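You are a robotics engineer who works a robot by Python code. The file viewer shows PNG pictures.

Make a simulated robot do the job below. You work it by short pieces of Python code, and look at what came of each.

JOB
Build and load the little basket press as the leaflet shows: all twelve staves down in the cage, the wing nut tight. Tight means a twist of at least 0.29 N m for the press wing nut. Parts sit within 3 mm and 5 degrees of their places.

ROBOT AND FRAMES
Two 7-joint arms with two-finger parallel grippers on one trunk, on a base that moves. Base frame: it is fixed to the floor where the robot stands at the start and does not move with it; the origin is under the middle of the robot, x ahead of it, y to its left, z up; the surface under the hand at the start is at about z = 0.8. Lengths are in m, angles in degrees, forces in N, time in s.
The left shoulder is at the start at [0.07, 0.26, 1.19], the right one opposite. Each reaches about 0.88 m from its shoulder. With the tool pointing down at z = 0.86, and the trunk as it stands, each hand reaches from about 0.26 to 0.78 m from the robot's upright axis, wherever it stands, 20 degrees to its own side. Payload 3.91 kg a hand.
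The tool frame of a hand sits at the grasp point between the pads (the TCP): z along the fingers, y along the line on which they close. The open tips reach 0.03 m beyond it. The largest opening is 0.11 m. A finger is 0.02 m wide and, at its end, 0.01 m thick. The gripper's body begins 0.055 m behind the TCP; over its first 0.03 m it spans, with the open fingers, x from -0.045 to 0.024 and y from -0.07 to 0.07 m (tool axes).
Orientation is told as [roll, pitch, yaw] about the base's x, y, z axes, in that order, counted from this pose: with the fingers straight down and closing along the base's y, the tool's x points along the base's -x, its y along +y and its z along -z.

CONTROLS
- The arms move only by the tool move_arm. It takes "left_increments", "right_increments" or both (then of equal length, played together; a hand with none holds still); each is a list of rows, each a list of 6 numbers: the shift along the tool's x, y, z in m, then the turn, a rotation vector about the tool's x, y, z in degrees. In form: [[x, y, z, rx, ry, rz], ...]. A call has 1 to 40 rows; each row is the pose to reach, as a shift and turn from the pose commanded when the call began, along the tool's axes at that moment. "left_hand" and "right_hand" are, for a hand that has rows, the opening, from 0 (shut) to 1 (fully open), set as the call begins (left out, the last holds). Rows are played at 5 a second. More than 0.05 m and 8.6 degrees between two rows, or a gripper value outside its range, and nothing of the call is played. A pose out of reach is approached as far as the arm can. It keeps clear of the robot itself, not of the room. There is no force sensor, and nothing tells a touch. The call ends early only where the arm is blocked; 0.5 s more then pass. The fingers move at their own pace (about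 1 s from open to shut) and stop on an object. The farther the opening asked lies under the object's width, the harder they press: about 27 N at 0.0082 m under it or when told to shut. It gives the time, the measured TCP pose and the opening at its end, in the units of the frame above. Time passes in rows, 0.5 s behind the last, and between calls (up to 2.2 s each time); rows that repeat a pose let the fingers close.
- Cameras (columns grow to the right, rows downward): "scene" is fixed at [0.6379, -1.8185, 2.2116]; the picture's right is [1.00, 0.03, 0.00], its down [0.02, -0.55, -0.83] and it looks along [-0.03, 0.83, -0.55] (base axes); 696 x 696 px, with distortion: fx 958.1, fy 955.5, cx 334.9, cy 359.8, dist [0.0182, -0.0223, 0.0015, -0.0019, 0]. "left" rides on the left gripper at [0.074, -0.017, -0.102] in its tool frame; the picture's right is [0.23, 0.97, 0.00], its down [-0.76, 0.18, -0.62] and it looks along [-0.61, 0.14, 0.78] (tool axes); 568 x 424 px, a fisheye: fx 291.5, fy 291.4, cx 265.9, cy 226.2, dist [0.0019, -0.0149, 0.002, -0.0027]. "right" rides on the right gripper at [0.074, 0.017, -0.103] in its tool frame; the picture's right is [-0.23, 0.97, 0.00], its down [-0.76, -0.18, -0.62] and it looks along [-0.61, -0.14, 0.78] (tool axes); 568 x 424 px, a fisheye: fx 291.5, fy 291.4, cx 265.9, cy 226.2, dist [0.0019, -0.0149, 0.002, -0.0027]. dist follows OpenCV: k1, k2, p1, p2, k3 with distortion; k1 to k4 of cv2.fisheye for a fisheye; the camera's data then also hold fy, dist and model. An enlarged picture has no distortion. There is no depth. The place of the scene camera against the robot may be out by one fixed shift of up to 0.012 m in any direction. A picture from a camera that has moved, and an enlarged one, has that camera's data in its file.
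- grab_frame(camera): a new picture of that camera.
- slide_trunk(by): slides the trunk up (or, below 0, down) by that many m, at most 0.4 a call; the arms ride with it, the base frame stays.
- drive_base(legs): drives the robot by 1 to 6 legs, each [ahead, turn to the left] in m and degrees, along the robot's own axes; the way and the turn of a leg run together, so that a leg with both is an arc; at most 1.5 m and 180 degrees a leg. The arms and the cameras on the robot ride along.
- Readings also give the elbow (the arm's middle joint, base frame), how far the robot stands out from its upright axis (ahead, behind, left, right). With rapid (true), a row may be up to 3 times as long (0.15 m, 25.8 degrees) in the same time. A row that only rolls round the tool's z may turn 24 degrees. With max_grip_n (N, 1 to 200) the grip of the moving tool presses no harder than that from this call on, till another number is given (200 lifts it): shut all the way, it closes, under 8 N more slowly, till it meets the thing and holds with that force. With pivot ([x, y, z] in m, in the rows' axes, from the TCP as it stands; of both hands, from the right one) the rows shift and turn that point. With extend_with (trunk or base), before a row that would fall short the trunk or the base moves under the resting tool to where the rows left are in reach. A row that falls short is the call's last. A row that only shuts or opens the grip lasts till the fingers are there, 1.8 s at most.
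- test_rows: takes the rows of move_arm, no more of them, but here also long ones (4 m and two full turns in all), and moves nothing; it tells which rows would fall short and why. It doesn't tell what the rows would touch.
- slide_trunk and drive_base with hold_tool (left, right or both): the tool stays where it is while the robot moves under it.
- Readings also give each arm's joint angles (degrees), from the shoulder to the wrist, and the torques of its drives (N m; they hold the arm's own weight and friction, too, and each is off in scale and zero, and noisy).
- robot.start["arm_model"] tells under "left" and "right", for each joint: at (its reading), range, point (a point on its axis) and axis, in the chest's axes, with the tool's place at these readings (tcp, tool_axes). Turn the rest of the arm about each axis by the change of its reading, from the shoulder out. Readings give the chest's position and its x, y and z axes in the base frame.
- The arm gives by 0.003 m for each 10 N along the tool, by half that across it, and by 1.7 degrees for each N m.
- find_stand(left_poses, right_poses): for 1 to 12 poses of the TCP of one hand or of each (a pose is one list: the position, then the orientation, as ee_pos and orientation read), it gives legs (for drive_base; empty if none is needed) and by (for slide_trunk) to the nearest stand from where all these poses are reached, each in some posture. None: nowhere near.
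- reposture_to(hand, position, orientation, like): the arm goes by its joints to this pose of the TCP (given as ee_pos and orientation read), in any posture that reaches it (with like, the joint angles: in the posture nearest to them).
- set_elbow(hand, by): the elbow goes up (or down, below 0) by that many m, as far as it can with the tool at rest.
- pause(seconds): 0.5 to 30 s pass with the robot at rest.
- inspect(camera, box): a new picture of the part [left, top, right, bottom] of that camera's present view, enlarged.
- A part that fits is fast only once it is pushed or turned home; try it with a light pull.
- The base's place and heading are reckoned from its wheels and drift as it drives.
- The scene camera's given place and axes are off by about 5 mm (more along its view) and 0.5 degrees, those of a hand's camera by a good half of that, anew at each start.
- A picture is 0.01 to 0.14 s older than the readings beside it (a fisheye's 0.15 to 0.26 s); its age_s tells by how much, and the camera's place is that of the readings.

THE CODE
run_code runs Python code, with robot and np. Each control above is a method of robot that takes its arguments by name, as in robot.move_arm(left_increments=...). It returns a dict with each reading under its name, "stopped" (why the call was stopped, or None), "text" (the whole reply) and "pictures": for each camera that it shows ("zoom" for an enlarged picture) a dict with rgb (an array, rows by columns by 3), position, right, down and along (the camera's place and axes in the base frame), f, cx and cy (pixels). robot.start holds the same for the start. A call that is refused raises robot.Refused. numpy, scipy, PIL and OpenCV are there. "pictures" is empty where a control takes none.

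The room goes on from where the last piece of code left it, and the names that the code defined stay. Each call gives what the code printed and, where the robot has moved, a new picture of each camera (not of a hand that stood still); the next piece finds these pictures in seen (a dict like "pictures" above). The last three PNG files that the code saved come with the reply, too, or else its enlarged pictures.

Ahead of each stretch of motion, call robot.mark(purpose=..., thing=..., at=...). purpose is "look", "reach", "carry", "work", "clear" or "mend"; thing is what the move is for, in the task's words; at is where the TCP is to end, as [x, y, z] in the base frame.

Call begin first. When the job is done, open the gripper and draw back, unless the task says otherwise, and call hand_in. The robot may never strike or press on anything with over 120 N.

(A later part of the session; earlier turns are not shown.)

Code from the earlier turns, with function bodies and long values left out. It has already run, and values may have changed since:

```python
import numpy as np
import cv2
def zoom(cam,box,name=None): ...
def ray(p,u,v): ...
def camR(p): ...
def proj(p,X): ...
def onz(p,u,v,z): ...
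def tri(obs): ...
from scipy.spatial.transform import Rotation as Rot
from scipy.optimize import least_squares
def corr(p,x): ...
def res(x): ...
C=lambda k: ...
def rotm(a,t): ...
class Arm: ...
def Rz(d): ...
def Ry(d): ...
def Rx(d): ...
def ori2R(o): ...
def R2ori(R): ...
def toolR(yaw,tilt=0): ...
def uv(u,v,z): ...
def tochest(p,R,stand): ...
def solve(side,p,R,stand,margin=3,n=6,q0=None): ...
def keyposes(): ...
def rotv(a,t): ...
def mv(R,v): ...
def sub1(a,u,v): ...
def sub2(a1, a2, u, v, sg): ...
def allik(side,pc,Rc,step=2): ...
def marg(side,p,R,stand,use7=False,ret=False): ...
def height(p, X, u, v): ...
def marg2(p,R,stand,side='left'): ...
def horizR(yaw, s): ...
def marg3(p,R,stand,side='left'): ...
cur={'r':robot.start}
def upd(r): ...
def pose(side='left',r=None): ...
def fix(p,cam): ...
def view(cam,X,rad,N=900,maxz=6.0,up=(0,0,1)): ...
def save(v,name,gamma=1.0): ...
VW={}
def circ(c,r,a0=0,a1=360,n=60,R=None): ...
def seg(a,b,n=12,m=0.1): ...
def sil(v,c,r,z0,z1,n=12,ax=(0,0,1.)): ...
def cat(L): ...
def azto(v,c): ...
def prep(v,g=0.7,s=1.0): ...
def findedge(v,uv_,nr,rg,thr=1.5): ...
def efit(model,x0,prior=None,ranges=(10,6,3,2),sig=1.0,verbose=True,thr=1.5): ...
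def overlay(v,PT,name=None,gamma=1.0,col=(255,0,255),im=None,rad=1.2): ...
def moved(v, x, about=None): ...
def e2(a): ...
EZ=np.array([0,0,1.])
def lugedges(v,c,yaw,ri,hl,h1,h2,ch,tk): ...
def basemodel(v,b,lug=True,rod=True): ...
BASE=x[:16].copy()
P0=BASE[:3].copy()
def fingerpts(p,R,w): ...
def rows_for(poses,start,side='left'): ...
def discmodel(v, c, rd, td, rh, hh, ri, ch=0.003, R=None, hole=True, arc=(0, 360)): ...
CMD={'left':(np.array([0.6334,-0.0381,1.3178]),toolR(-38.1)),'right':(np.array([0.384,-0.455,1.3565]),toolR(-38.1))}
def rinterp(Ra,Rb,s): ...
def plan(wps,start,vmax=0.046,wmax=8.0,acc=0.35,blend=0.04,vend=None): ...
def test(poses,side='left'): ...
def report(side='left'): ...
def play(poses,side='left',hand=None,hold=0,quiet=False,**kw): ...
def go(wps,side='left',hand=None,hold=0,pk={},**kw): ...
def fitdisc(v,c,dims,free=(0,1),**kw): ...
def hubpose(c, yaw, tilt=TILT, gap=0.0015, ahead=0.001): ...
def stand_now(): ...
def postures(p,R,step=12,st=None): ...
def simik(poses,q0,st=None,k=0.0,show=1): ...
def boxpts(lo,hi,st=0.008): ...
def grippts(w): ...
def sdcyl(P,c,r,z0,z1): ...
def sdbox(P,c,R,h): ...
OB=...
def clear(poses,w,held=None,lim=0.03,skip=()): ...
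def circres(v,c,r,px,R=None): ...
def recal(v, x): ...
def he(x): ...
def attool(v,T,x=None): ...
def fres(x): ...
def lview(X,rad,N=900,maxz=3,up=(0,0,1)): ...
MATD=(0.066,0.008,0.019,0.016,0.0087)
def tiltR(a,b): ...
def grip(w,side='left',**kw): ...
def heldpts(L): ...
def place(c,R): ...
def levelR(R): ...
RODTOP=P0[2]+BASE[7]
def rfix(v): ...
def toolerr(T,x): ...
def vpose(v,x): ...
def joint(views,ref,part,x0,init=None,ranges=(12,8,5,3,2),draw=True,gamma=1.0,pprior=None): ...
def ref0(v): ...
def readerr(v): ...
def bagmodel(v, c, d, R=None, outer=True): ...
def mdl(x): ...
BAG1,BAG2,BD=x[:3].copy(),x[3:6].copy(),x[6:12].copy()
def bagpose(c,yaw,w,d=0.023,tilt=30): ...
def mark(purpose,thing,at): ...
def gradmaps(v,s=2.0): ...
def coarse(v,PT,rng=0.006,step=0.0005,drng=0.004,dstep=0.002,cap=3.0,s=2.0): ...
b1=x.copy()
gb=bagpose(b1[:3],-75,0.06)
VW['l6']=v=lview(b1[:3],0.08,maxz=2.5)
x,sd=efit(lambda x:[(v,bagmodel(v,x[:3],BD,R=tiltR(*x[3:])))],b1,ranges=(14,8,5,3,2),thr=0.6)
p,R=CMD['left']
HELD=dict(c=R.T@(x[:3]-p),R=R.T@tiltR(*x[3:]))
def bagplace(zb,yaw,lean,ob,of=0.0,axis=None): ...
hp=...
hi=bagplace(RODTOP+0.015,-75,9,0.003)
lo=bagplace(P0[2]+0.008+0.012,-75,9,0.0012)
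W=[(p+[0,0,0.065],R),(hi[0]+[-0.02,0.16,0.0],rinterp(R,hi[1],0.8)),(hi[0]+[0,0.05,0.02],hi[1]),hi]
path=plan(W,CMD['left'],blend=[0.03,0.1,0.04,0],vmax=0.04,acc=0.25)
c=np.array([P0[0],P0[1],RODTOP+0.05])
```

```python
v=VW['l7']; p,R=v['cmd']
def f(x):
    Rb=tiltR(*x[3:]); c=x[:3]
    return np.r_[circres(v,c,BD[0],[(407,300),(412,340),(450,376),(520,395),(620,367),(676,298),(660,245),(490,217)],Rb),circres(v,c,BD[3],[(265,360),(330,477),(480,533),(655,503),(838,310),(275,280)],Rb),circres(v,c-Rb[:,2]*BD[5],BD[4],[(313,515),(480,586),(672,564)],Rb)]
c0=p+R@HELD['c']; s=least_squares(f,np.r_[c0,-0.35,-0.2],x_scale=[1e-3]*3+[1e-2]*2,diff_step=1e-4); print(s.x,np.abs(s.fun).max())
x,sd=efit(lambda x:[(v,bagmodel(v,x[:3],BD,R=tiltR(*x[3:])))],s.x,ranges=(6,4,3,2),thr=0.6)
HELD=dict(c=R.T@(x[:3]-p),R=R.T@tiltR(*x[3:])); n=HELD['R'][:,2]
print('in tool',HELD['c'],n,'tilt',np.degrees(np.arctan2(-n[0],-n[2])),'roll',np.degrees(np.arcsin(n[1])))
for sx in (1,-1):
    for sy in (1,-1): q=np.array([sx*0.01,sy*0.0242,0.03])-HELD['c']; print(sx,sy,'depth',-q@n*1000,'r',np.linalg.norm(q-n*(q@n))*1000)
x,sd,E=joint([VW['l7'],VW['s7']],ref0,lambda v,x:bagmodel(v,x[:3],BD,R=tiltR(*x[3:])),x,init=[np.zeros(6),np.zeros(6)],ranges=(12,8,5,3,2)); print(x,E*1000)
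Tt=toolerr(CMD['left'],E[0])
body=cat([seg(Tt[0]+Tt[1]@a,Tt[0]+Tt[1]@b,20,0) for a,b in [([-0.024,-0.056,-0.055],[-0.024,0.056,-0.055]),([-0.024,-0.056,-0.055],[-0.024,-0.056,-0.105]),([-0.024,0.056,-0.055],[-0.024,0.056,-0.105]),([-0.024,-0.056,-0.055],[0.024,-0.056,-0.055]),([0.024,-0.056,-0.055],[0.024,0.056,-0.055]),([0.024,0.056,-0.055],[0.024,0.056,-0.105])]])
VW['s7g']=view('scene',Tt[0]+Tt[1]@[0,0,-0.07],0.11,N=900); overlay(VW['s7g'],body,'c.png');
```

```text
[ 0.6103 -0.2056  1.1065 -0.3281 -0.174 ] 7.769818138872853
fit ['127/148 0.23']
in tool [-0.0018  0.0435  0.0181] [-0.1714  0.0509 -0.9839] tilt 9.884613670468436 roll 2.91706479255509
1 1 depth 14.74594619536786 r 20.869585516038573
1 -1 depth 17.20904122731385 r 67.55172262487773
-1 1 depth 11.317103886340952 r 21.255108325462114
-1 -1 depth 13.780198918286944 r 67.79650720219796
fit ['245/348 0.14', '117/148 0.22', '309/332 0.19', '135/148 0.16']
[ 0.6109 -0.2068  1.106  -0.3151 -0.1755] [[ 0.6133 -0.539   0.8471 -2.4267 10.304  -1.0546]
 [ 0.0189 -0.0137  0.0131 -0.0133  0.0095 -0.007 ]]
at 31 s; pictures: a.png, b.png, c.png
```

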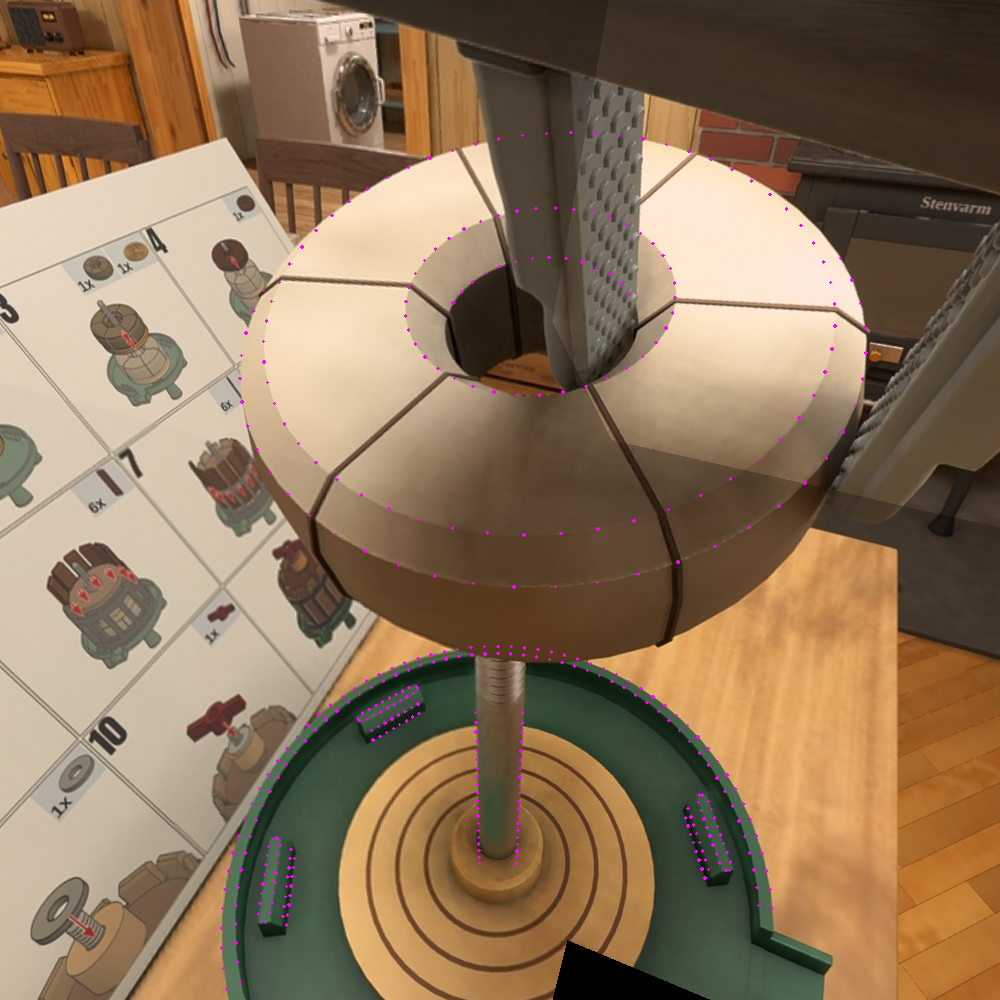

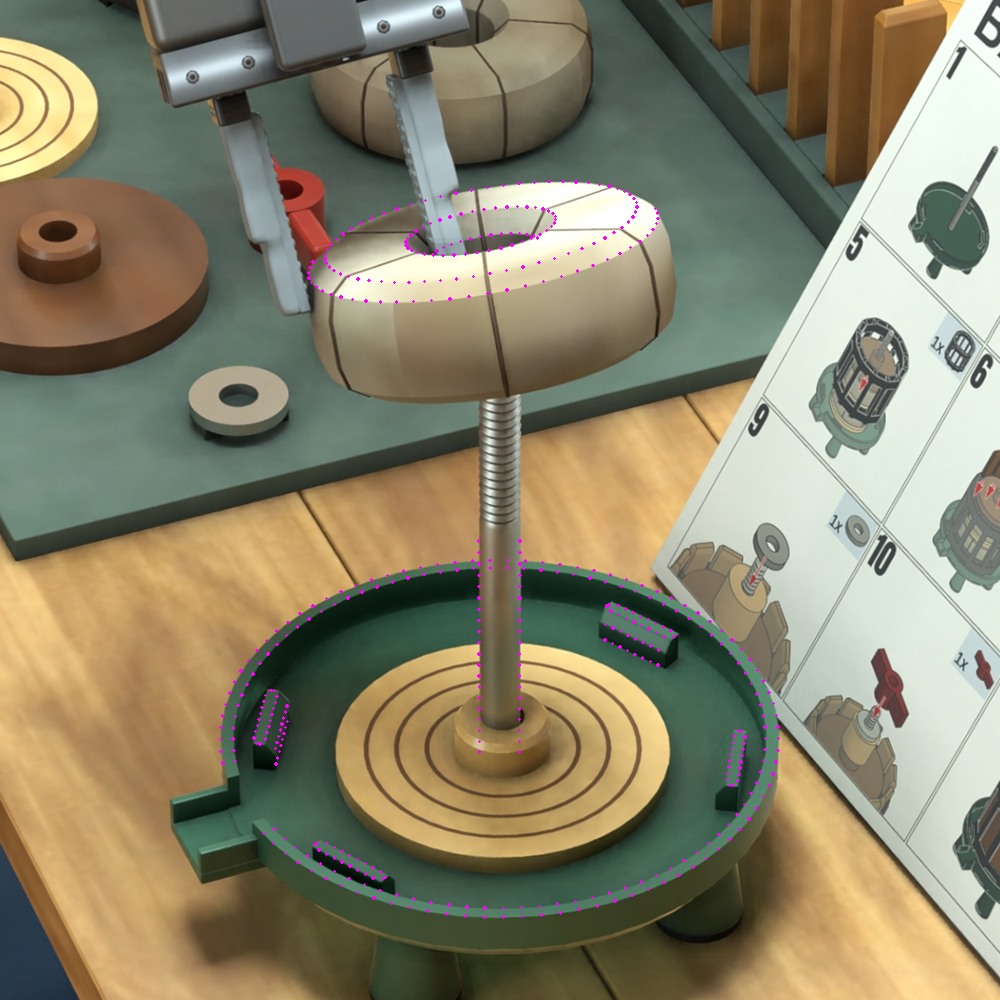

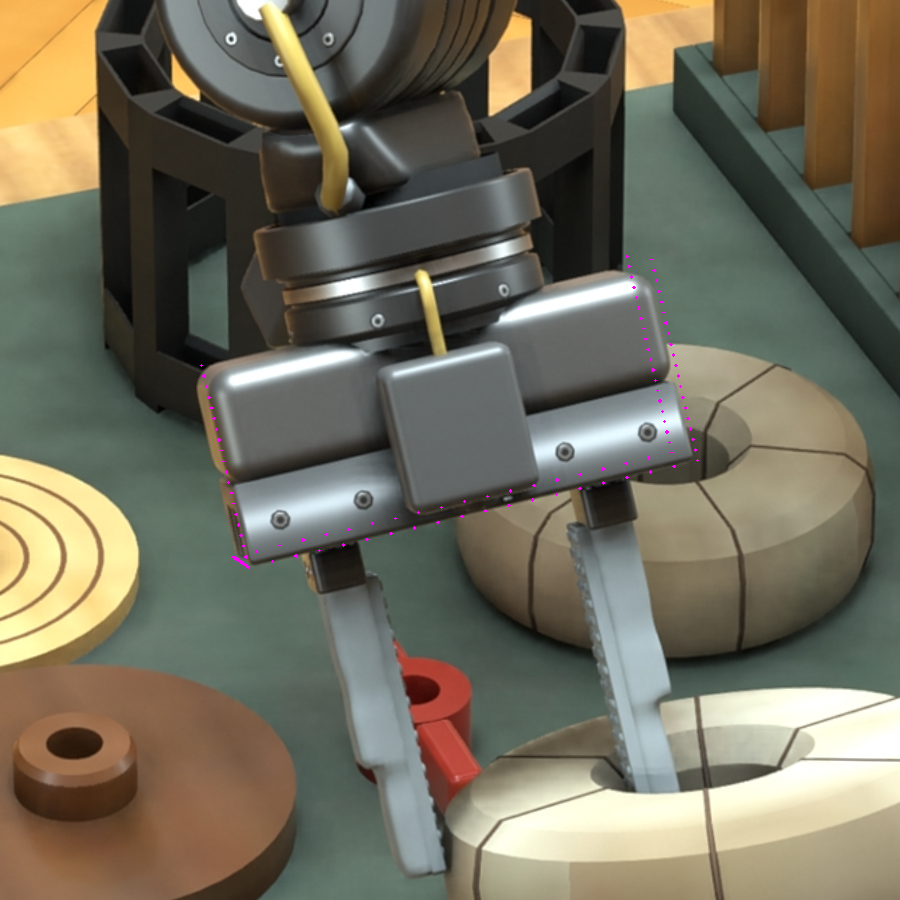

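```python
a=cur['r']['pictures']['left']['rgb'].astype(float); b=robot.grab_frame(camera='left')['pictures']['left']['rgb'].astype(float)
sh=cv2.phaseCorrelate(a[60:280,230:450].mean(-1),b[60:280,230:450].mean(-1)); print('creep px',sh)
def bagplace(zb,yaw,lean,ob,of=0.0,tilt=10):
    f=e2(yaw); l=e2(yaw+90); Rl=Rot.from_rotvec(f*np.radians(lean)).as_matrix()
    R=Rl@toolR(yaw,tilt); n=R@HELD['R'][:,2]
    return place(np.array([P0[0],P0[1],zb])-l*ob+f*of+n*0.046,R)
def uncorr(T,e): return T[0]-e[:3],Rot.from_rotvec(-e[3:]).as_matrix()@T[1]
hp=heldpts([(0,0.058),(-0.005,0.065),(-0.023,0.067),(-0.041,0.065),(-0.046,0.058),(-0.046,0.04),(-0.046,0.028),(-0.038,0.0209),(-0.023,0.0209),(-0.008,0.0209)])
T1=bagplace(RODTOP+0.010,-75,12,0.002); T2=bagplace(P0[2]+0.008+0.032,-75,12,0.003); print((T1[1]@HELD['R'])[:,2])
pth=plan([T1+(0.02,),T2+(0.025,)],Tt,blend=0.005,wmax=6); clear(pth,0.0485,hp,skip=('tray',)); clear(pth[-6:],0.057,hp,skip=('tray',))
path=plan([uncorr(T1,E[0])+(0.02,),uncorr(T2,E[0])+(0.025,)],CMD['left'],blend=0.005,wmax=6); print(len(path),test(path))
```

```text
Traceback (most recent call last):
  File "code44", line 2, in <module>
    a=cur['r']['pictures']['left']['rgb'].astype(float); b=robot.grab_frame(camera='left')['pictures']['left']['rgb'].astype(float)
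      ~~~~~~~~~~~~~~~~~~~~^^^^^^^^
KeyError: 'left'
at 31 s; pictures: none, as the robot has not moved
```

```python
print(seen.keys())
if 'left' in seen:
    a=seen['left']['rgb'].astype(float); b=robot.grab_frame(camera='left')['pictures']['left']['rgb'].astype(float)
    print('creep px',cv2.phaseCorrelate(a[60:280,230:450].mean(-1),b[60:280,230:450].mean(-1)))
def bagplace(zb,yaw,lean,ob,of=0.0,tilt=10):
    f=e2(yaw); l=e2(yaw+90); Rl=Rot.from_rotvec(f*np.radians(lean)).as_matrix()
    R=Rl@toolR(yaw,tilt); n=R@HELD['R'][:,2]
    return place(np.array([P0[0],P0[1],zb])-l*ob+f*of+n*0.046,R)
def uncorr(T,e): return T[0]-e[:3],Rot.from_rotvec(-e[3:]).as_matrix()@T[1]
hp=heldpts([(0,0.058),(-0.005,0.065),(-0.023,0.067),(-0.041,0.065),(-0.046,0.058),(-0.046,0.04),(-0.046,0.028),(-0.038,0.0209),(-0.023,0.0209),(-0.008,0.0209)])
T1=bagplace(RODTOP+0.010,-75,12,0.002); T2=bagplace(P0[2]+0.008+0.032,-75,12,0.003); print((T1[1]@HELD['R'])[:,2])
pth=plan([T1+(0.02,),T2+(0.025,)],Tt,blend=0.005,wmax=6); clear(pth,0.0485,hp,skip=('tray',)); clear(pth[-6:],0.057,hp,skip=('tray',))
path=plan([uncorr(T1,E[0])+(0.02,),uncorr(T2,E[0])+(0.025,)],CMD['left'],blend=0.005,wmax=6); print(len(path),test(path))
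```

```text
dict_keys(['scene', 'right', 'left'])
creep px ((0.495552404355621, 0.5013447744323827), 1.0030491131452128)
[-0.153  -0.0389  0.9875]
clear: {'held-rod': (np.float64(3.4), 0), 'finger-rod': (np.float64(8.0), 10), 'body-rod': (np.float64(5.4), 13)} of 16
clear: {'finger-rod': (np.float64(3.8), 0), 'held-rod': (np.float64(3.7), 5), 'body-rod': (np.float64(5.4), 3)} of 6
16 every row is in reach
at 31 s; pictures: scene
```

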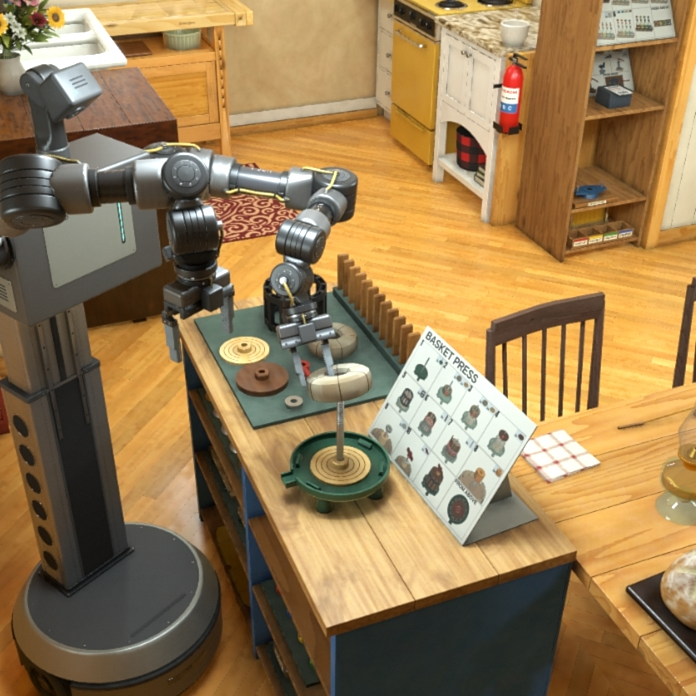

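```python
mark('carry','first pomace bag',T2[0]-[0,0,0.02]); play(path)
p,R=CMD['left']; c=p+R@HELD['c']
VW['l8']=v=lview(c+[0,0,-0.02],0.11,N=900,maxz=2.5); VW['s8']=view('scene',P0+[0,0,0.09],0.16,N=900)
Rb=R@HELD['R']; n=Rb[:,2]; x0=np.r_[c,-n[1],n[0]]
x0[:3]+=coarse(v,bagmodel(v,c,BD,R=Rb))
x,sd=efit(lambda x:[(v,bagmodel(v,x[:3],BD,R=tiltR(*x[3:])))],x0,ranges=(14,8,5,3,2),thr=0.6)
HELD=dict(c=R.T@(x[:3]-p),R=R.T@tiltR(*x[3:])); n=HELD['R'][:,2]
print('in tool',HELD['c'],n,'tilt',np.degrees(np.arctan2(-n[0],-n[2])),'roll',np.degrees(np.arcsin(n[1])))
x,sd,E=joint([VW['l8'],VW['s8']],lambda v:basemodel(v,BASE,rod=False),lambda v,x:bagmodel(v,x[:3],BD,R=tiltR(*x[3:])),x,ranges=(12,8,5,3,2)); print(x,E*1000)
print('bottom centre rel. mat',(x[:3]-tiltR(*x[3:])[:,2]*0.046-P0-EZ*0.008)*1000)
```

```text
t 34.3 stopped None pos [ 0.5612 -0.2142  0.9436] err mm [-0.1 -1.7  0.7] rot [-0.   -0.11 -0.14] w 0.0483
   q [80.5, 18.4, -113.9, 84.7, -59.6, -22.5, 117.8] tau [25.24, 2.16, 7.98, 0.57, 0.32, -0.84, -0.08] chest [0.0008, 0.0002, 1.3871]
fit ['124/148 0.26']
in tool [-0.0018  0.0435  0.0182] [-0.1653  0.0525 -0.9848] tilt 9.527183794620623 roll 3.0116514114074535
fit ['133/308 0.33', '114/148 0.26', '218/292 0.22', '118/148 0.14']
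[ 0.6093 -0.207   0.935   0.0322 -0.1641] [[ 1.9384 -1.4283 -0.124  -2.433   0.6578 -7.4156]
 [ 0.0343  0.0038 -0.0488 -0.0229 -0.02   -0.0137]]
bottom centre rel. mat [-0.9284 -2.2362 31.4315]
at 34 s; pictures: scene, left, a.png, b.png
```

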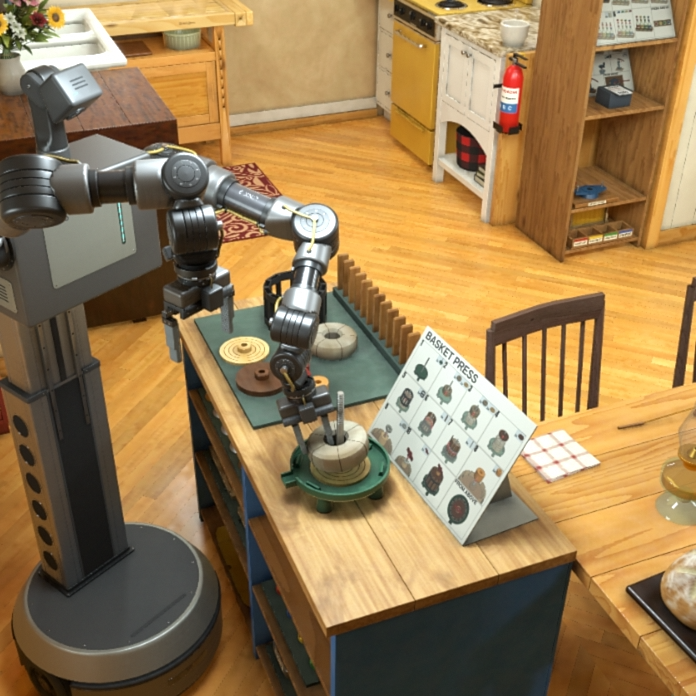

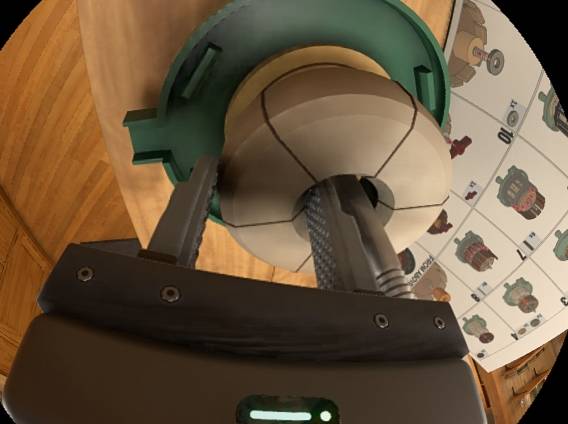

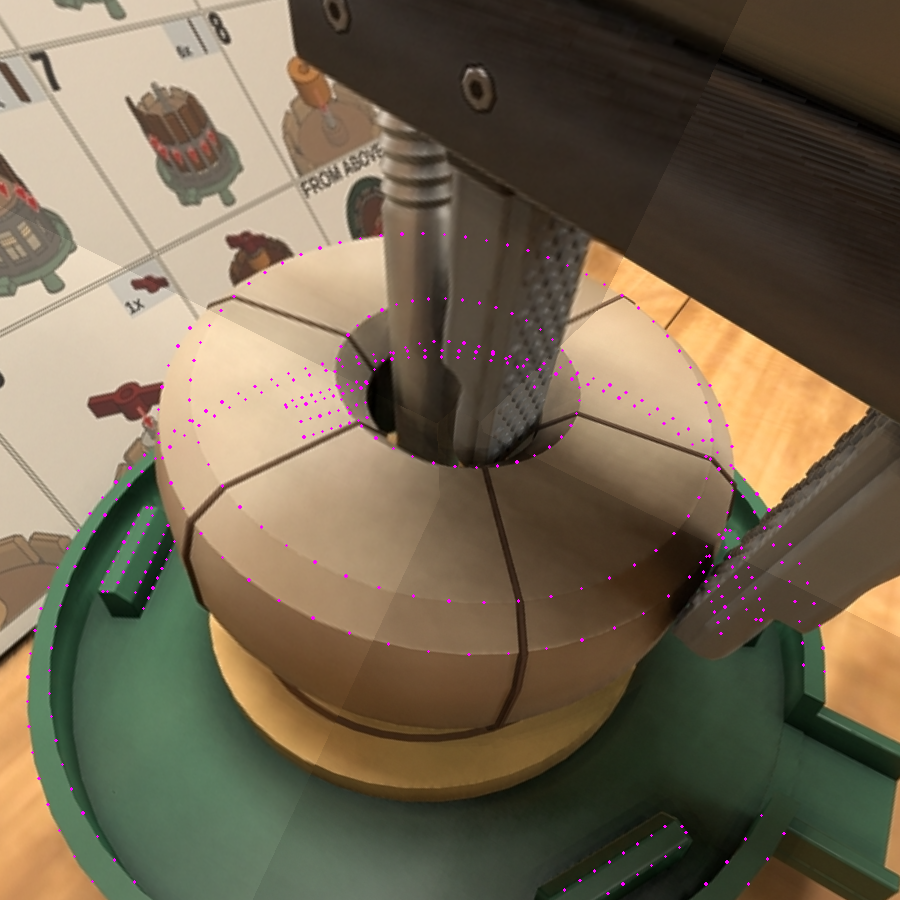

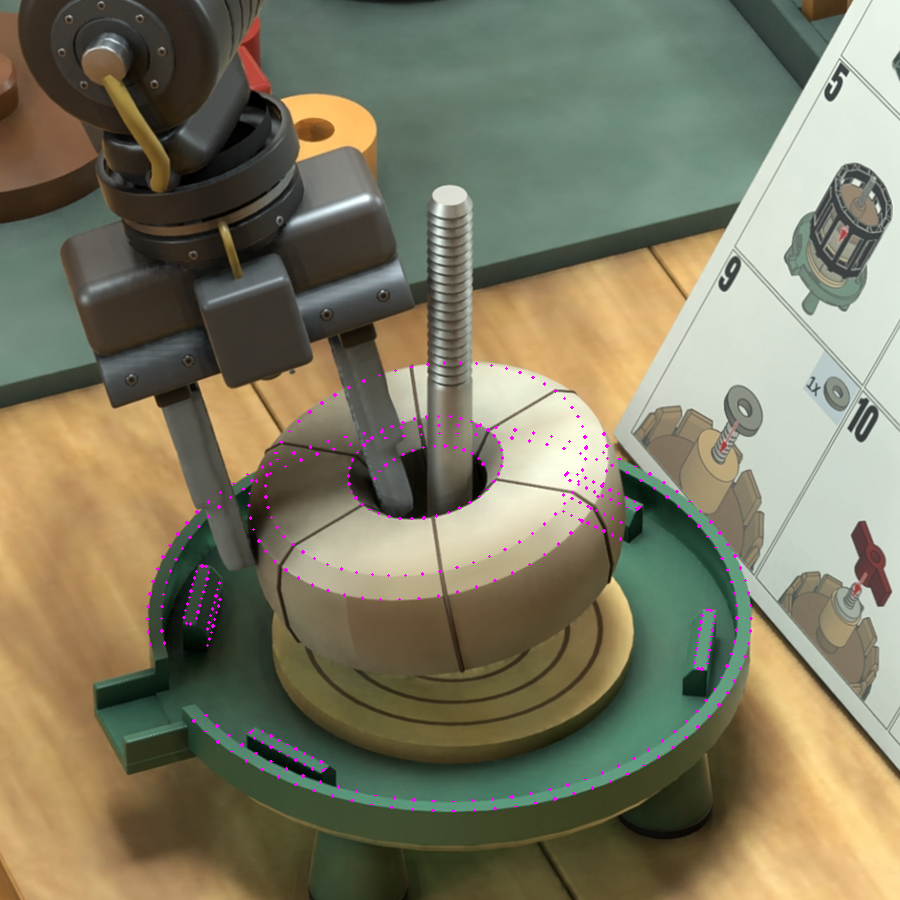

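```python
p,R=CMD['left']; d=np.array([0.0006,0.0021,-0.0212])
mark('carry','first pomace bag',p+d); go([(p+d*[1,1,0.4],R),(p+d,R)],pk=dict(vmax=0.007,blend=0.003))
p,R=CMD['left']; up=(p-R[:,2]*0.04,R)
mark('clear','first pomace bag',up[0]); play([(p,R)]+plan([up],(p,R),vmax=0.014),hand=0.5)
VW['l9']=v=lview(P0+[0,0,0.04],0.11,N=900,maxz=2.5); VW['s9']=view('scene',P0+[0,0,0.05],0.13,N=900)
x0=np.r_[P0+[0,0,0.054],0,0]
x,sd,E=joint([VW['l9'],VW['s9']],lambda v:basemodel(v,BASE,rod=False),lambda v,x:bagmodel(v,x[:3],BD,R=tiltR(*x[3:])),x0,ranges=(12,8,5,3,2)); print((x[:3]-x0[:3])*1000,np.degrees(x[3:]),E*1000)
```

```text
t 35.5 stopped None pos [ 0.5615 -0.2129  0.923 ] err mm [-0.4 -2.5  1.3] rot [-0.   -0.11 -0.14] w 0.0483
   q [78.2, 18.1, -114.5, 82.4, -57.3, -23.4, 115.7] tau [25.12, 2.2, 7.87, 0.78, 0.38, -0.83, -0.08] chest [0.0011, 0.0002, 1.3871]
t 37.8 stopped None pos [ 0.5518 -0.2075  0.9607] err mm [-0.  -1.6  0.6] rot [-0.   -0.11 -0.14] w 0.0552
   q [82.0, 19.5, -113.2, 89.7, -62.3, -23.5, 121.5] tau [21.92, 1.38, 6.86, 0.55, 0.39, -0.33, -0.07] chest [0.0, -0.0001, 1.3877]
fit ['192/308 0.34', '122/148 0.23', '239/292 0.20', '122/148 0.14']
[-0.9718  0.4595 -0.3013] [ 0.0498 -0.0556] [[ 0.5479 -0.2138  1.2882 -1.5217 -0.1761 -6.9498]
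 [ 0.0265  0.0244 -0.0219 -0.02   -0.01   -0.0127]]
at 38 s; pictures: scene, left, a.png, b.png
```

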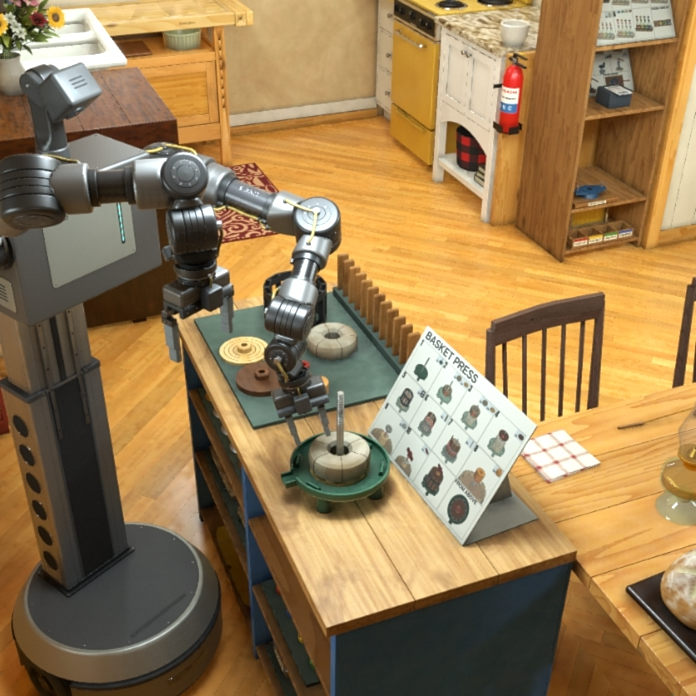

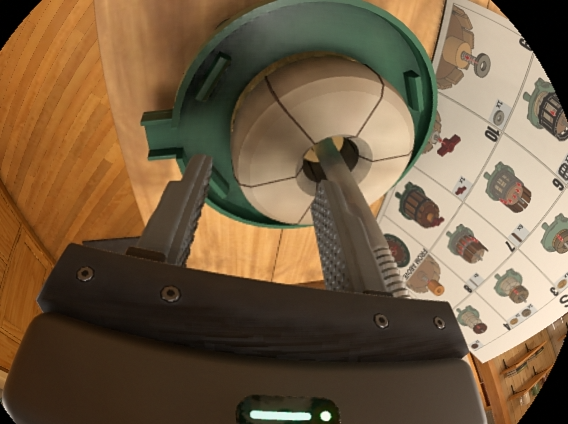

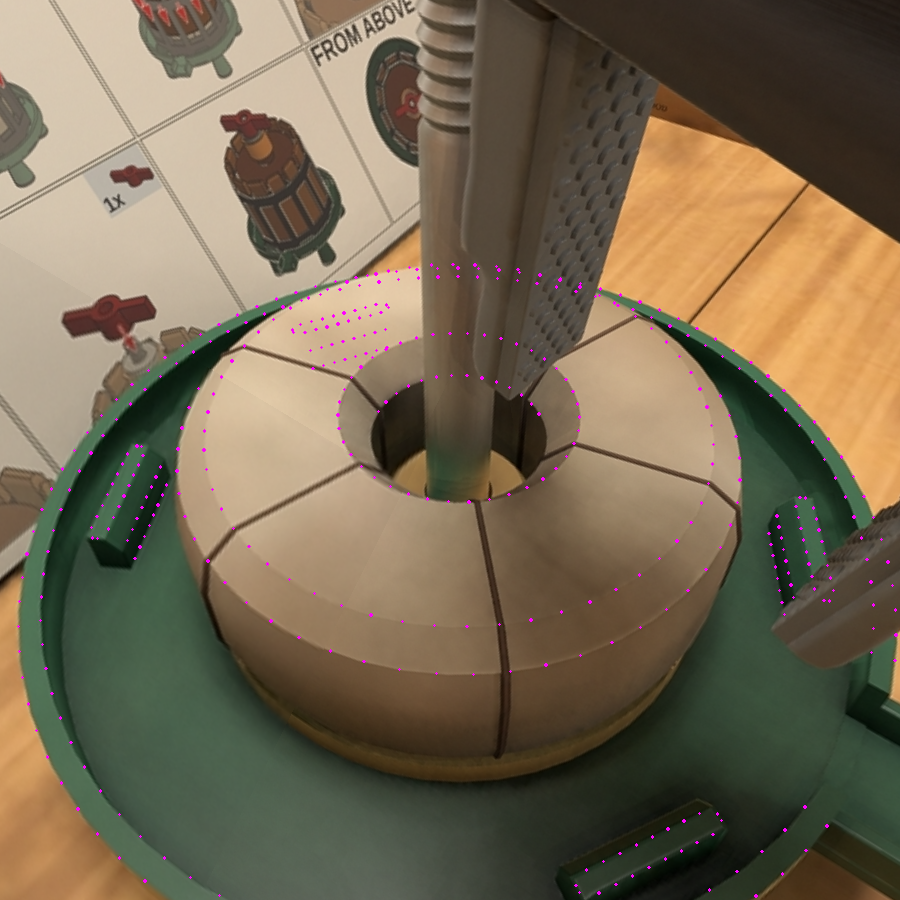

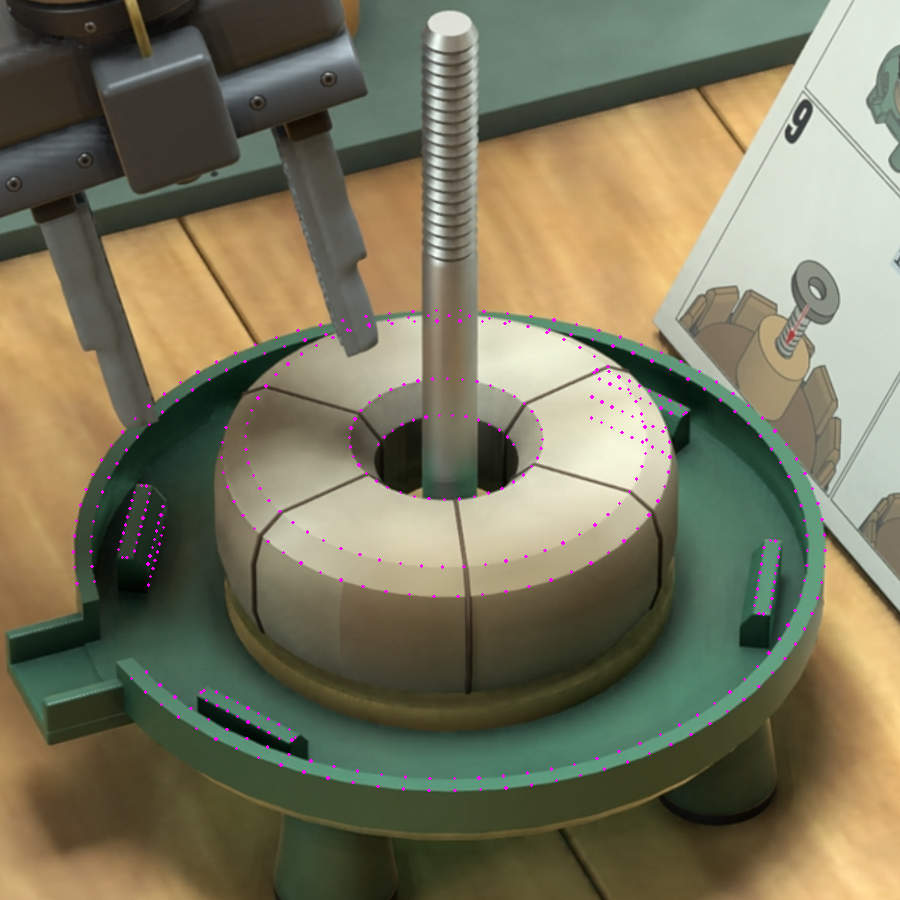

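```python
OB['stack']=lambda P:sdcyl(P,P0,0.067,0.8,STK[0]); STK=[P0[2]+0.054]
MAT2=np.array([0.3518,0.3115,0.8206])
g=hubpose(MAT2,-78); pre=(g[0]+[0,0,0.045],g[1]); p,R=CMD['left']
W=[(np.array([0.51,-0.1,0.98]),toolR(-75,25)),(np.array([0.40,0.18,0.93]),toolR(-76,43)),pre]
path=plan(W,CMD['left'],blend=0.1); clear(path+[g],0.06)
hi=hubpose(P0+EZ*0.225,-75); lo=hubpose(P0+EZ*0.06,-75)
print(len(path),test(path+[g,(g[0]+[0,0,0.1],g[1]),([0.5,0.12,1.0],toolR(-80,43)),hi,lo]))
```

```text
clear: {'finger-rod': (np.float64(15.0), 0), 'body-rod': (np.float64(17.6), 0), 'body-cage': (np.float64(16.4), 16), 'finger-table': (np.float64(12.1), 16), 'finger-mat2': (np.float64(10.1), 16)} of 17
16 every row is in reach
at 38 s; pictures: scene
```

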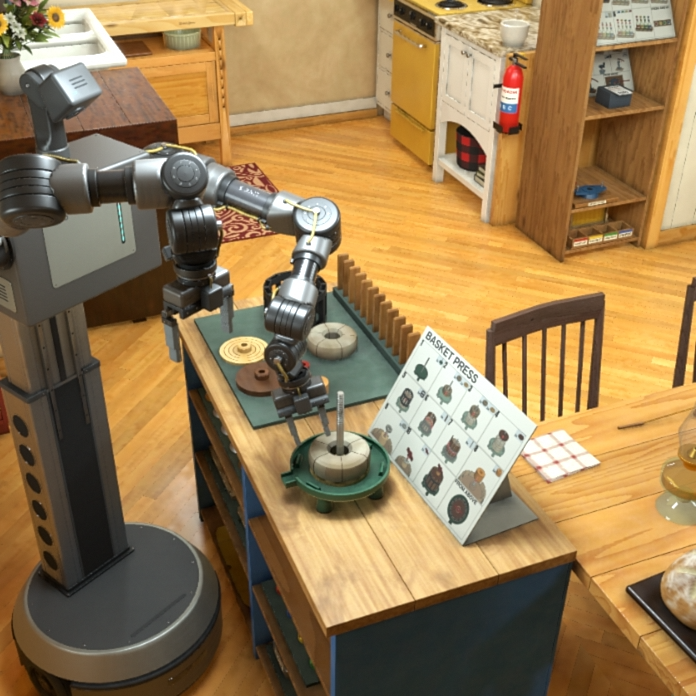

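```python
g=hubpose(MAT2,-73); pre=(g[0]+[0,0,0.045],g[1]); W[-1]=pre; W[1]=(W[1][0],toolR(-73,43))
path=plan(W,CMD['left'],blend=0.1); t=test(path+[g,(g[0]+[0,0,0.1],g[1]),([0.5,0.12,1.0],toolR(-75,43)),hi,lo]); assert t.startswith('every'),t
mark('reach','second press mat',g[0]); play(path,hand=0.55)
VW['l10']=v=lview(MAT2+[0,0,0.004],0.078,maxz=2.5)
c=MAT2+coarse(v,discmodel(v,MAT2,*MATD))
x,sd=efit(lambda x:[(v,discmodel(v,x[:3],*MATD,R=tiltR(*x[3:])))],np.r_[c,0,0],ranges=(10,6,4,2)); print(x,np.degrees(x[3:])); m2=x.copy()
overlay(v,discmodel(v,x[:3],*MATD,R=tiltR(*x[3:])),'a.png')
VW['l10_cage']=lview([0.4775,0.479,0.87],0.11,N=1000,maxz=2.5); save(VW['l10_cage'],'b.png',0.5)
```

```text
t 41.4 stopped None pos [0.3458 0.3218 0.897 ] err mm [-1.9 -3.2  1.1] rot [-0.02  0.07 -0.07] w 0.0602
   q [-0.6, 78.2, -122.6, 103.7, 65.9, 8.3, 42.7] tau [-3.25, 20.81, -1.97, 2.82, 1.22, 0.49, -0.01] chest [0.0002, -0.0003, 1.3849]
fit ['130/140 0.15']
[ 0.3523  0.3146  0.8184  0.0057 -0.003 ] [ 0.3252 -0.1707]
at 41 s; pictures: scene, left, a.png, b.png
```

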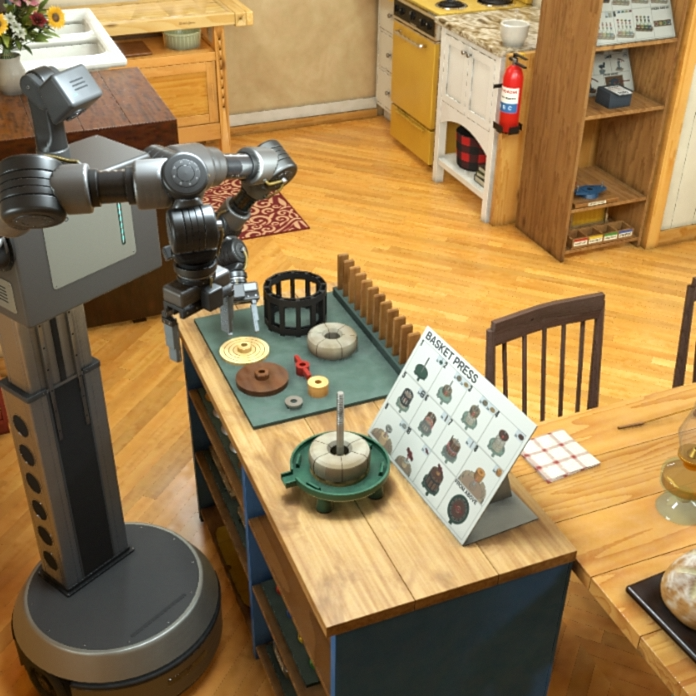

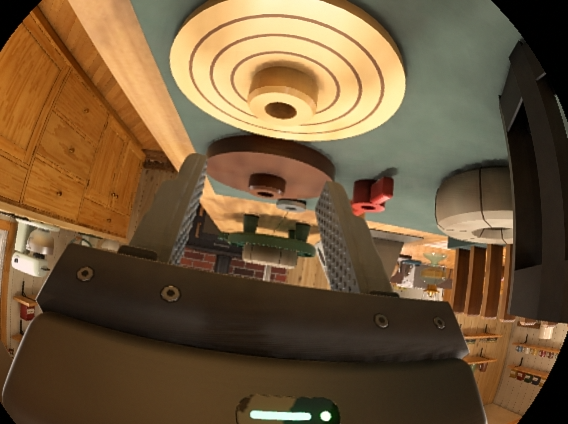

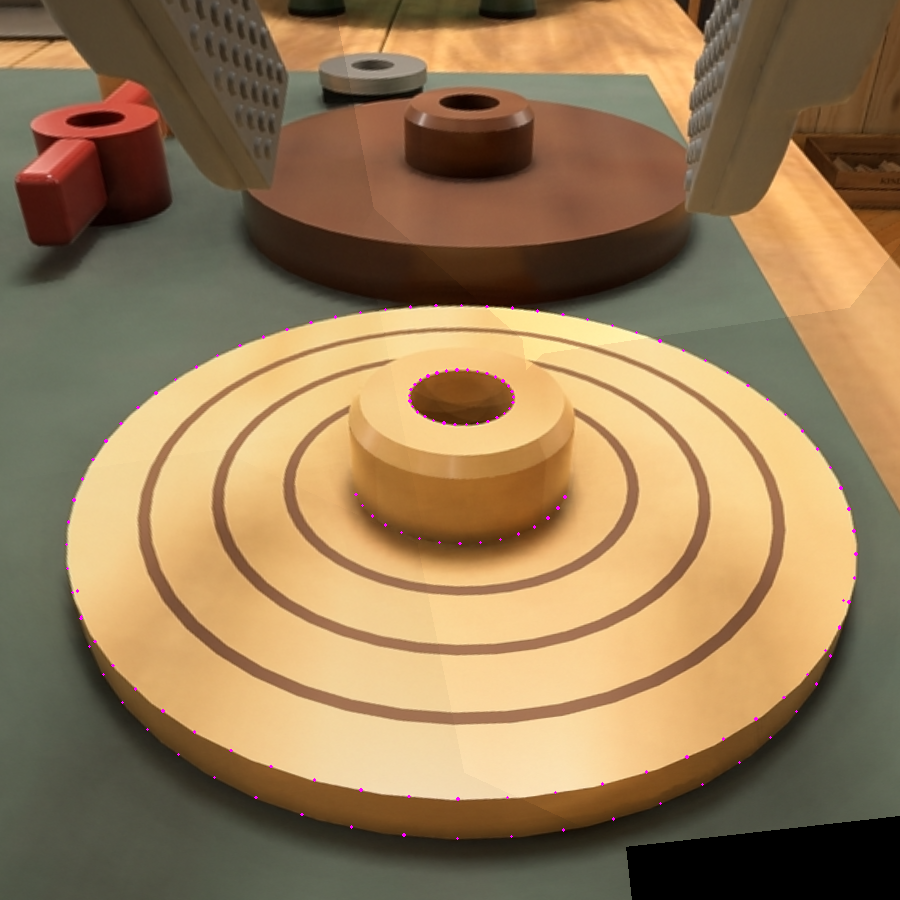

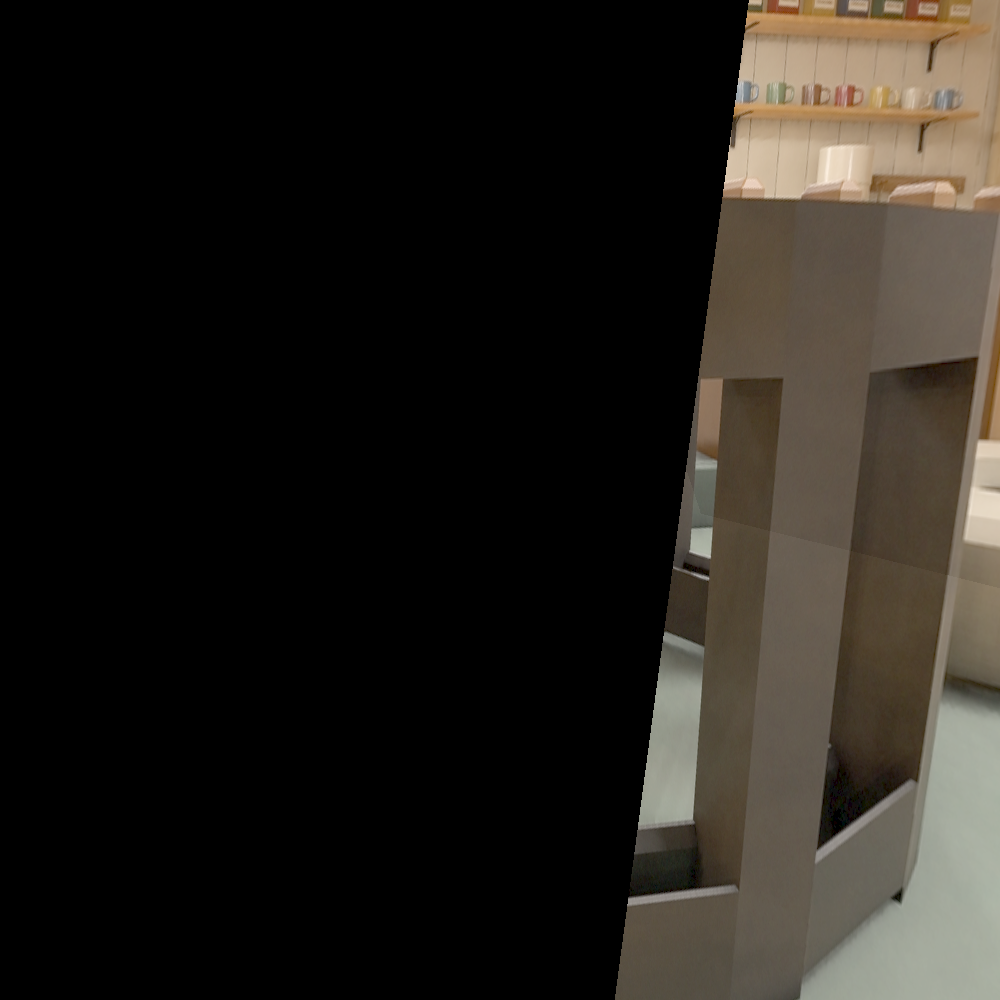

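```python
g=hubpose(m2[:3],-73,gap=0.002); mark('reach','second press mat',g[0])
go([g],pk=dict(vmax=0.02)); grip(0)
VW['l11']=v=lview(m2[:3]+[0,0,0.01],0.075,maxz=2.5)
c=m2[:3]+coarse(v,discmodel(v,m2[:3],*MATD),rng=0.004)
x,sd=efit(lambda x:[(v,discmodel(v,x[:3],*MATD,R=tiltR(*x[3:])))],np.r_[c,m2[3:]],ranges=(10,6,4,2)); print(x,np.degrees(x[3:]))
overlay(v,discmodel(v,x[:3],*MATD,R=tiltR(*x[3:])),'a.png')
p,R=CMD['left']; HELD=dict(c=R.T@(x[:3]-p),R=R.T@tiltR(*x[3:])); print(HELD['c'])
Rp=toolR(-75,43); hi=place([P0[0]+0.0012,P0[1],RODTOP+0.021],Rp); lo=place(P0+EZ*0.062,Rp)
W=[(p+[0,0,0.06],R),(np.array([0.45,0.15,0.98]),toolR(-75,43)),(hi[0]+[-0.035,0.1,0.012],Rp),hi]
path=plan(W,CMD['left'],blend=[0.04,0.1,0.06,0]); del OB['mat2']
hp=heldpts([(0,0.066),(-0.008,0.066),(-0.008,0.04),(-0.008,0.012)])
clear(path,0.036,hp); print(test(path+[lo]))
```

```text
t 42.7 stopped None pos [0.346  0.3271 0.8484] err mm [-2.2 -1.  -0.7] rot [-0.02  0.07  0.03] w 0.0602
   q [-2.7, 71.6, -120.2, 92.7, 66.7, 7.6, 48.6] tau [-2.93, 20.63, -1.91, 2.81, 1.24, 0.4, -0.08] chest [0.0001, -0.0003, 1.3849]
t 43.8 stopped None pos [0.3465 0.3273 0.8484] err mm [-1.7 -0.8 -0.7] rot [0.05 0.17 0.06] w 0.037
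   q [-2.7, 71.7, -120.1, 92.7, 66.5, 7.6, 48.7] tau [-2.69, 21.32, -1.82, 2.39, 1.39, 0.62, -0.01] chest [0.0001, -0.0002, 1.3849]
fit ['120/140 0.17']
[ 0.3535  0.3109  0.8201  0.003  -0.003 ] [ 0.1716 -0.1697]
[0.0066 0.0001 0.0335]
clear: {'finger-table': (np.float64(21.5), 0), 'body-cage': (np.float64(22.1), 0), 'held-table': (np.float64(13.0), 0), 'held-plate': (np.float64(13.4), 0), 'held-rod': (np.float64(13.2), 17), 'finger-rod': (np.float64(23.3), 17)} of 18
every row is in reach
at 44 s; pictures: scene, left, a.png
```

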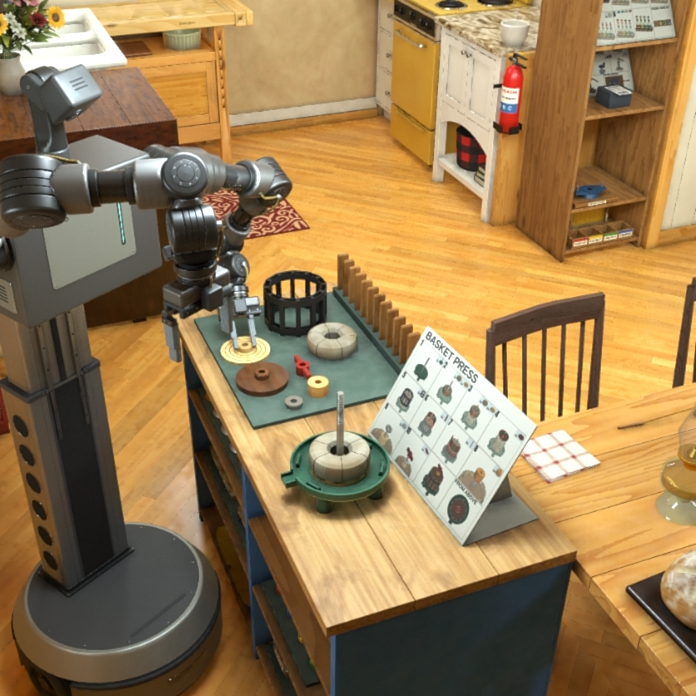

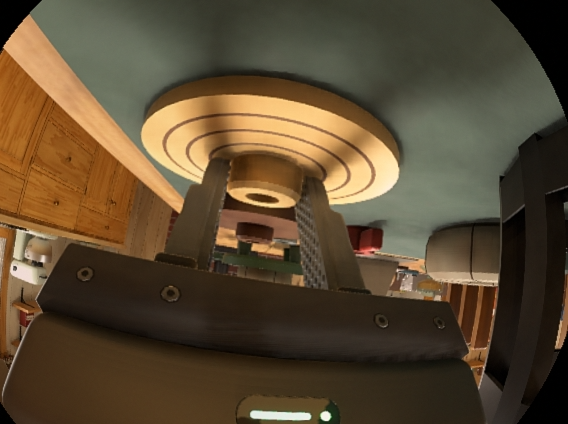

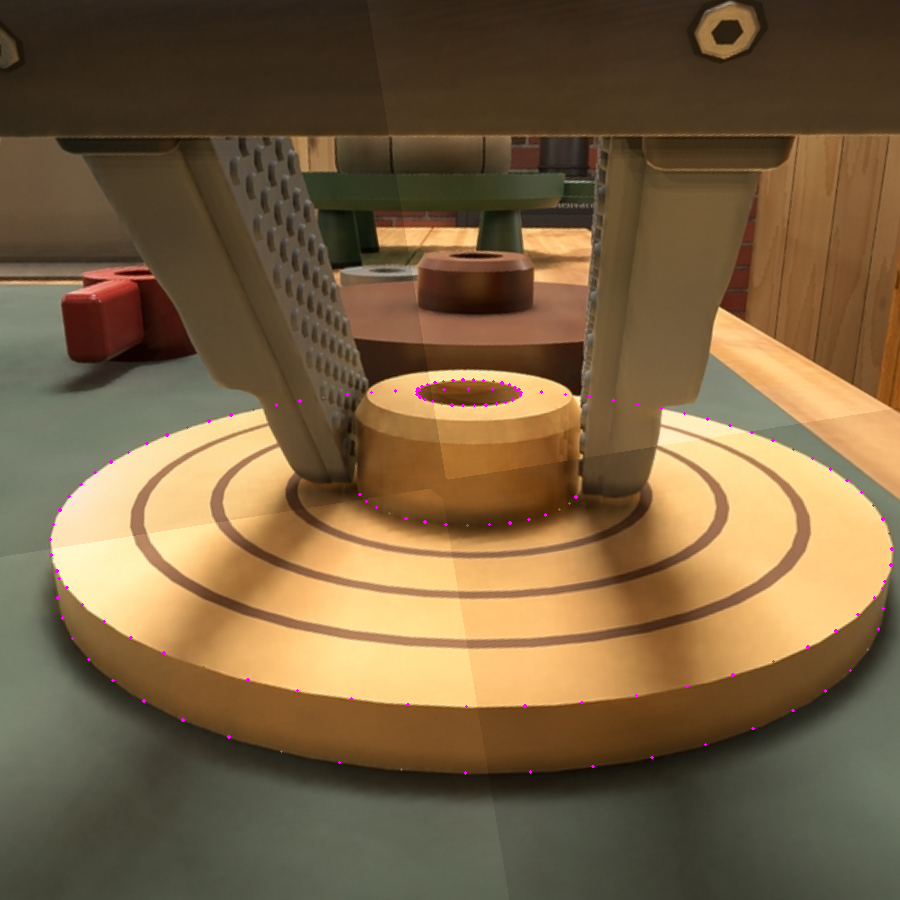

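```python
mark('carry','second press mat',lo[0]); play(path)
c=np.array([P0[0],P0[1],RODTOP+0.02])
VW['l12']=v=lview(c+[0,0,-0.04],0.11,N=1000,maxz=2.5)
VW['s12']=view('scene',P0+[0,0,0.11],0.17,N=1000)
p,R=CMD['left']; c0=p+R@HELD['c']
x,sd=efit(lambda x:[(v,discmodel(v,x[:3],*MATD,R=tiltR(*x[3:])))],np.r_[c0,0,0],ranges=(10,6,4,2)); print(R.T@(x[:3]-p),np.degrees(x[3:]))
def ref1(v): return cat([basemodel(v,BASE,rod=False),sil(v,P0,0.0079,STK[0]-P0[2]+0.02,0.12,14)])
e=readerr(v)*0.6
x,sd,E=joint([VW['l12'],VW['s12']],ref1,lambda v,x:discmodel(v,x[:3],*MATD,R=tiltR(*x[3:])),x+np.r_[e[:3],0,0],init=[e,np.zeros(6)])
print('disc-rod mm',(x[:3]-[P0[0],P0[1],RODTOP])*1000,np.degrees(x[3:]),sd*1000); print(E*1000)
```

```text
t 47.9 stopped None pos [ 0.614  -0.1868  1.1015] err mm [-0.2 -0.9  0.1] rot [0.1  0.03 0.  ] w 0.037
   q [68.0, 50.7, -75.7, 107.3, -46.7, -22.4, 93.4] tau [18.23, 6.02, 9.06, 2.55, 1.88, -0.07, -0.06] chest [0.001, 0.0009, 1.388]
fit ['123/140 0.14']
[0.0066 0.0001 0.0337] [ 0.1166 -0.0739]
fit ['180/352 0.20', '122/140 0.14', '284/320 0.24', '138/140 0.22']
disc-rod mm [ 2.7865 -1.3293 20.8889] [-0.0191 -0.0153] [0.057  0.1478 0.1122 0.8427 0.6739]
[[ 1.679  -1.1218 -0.0105 -2.065   0.9064 -4.5746]
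 [ 0.0194 -0.1118  0.072  -0.0052  0.0144 -0.0054]]
at 48 s; pictures: scene, left, a.png, b.png
```

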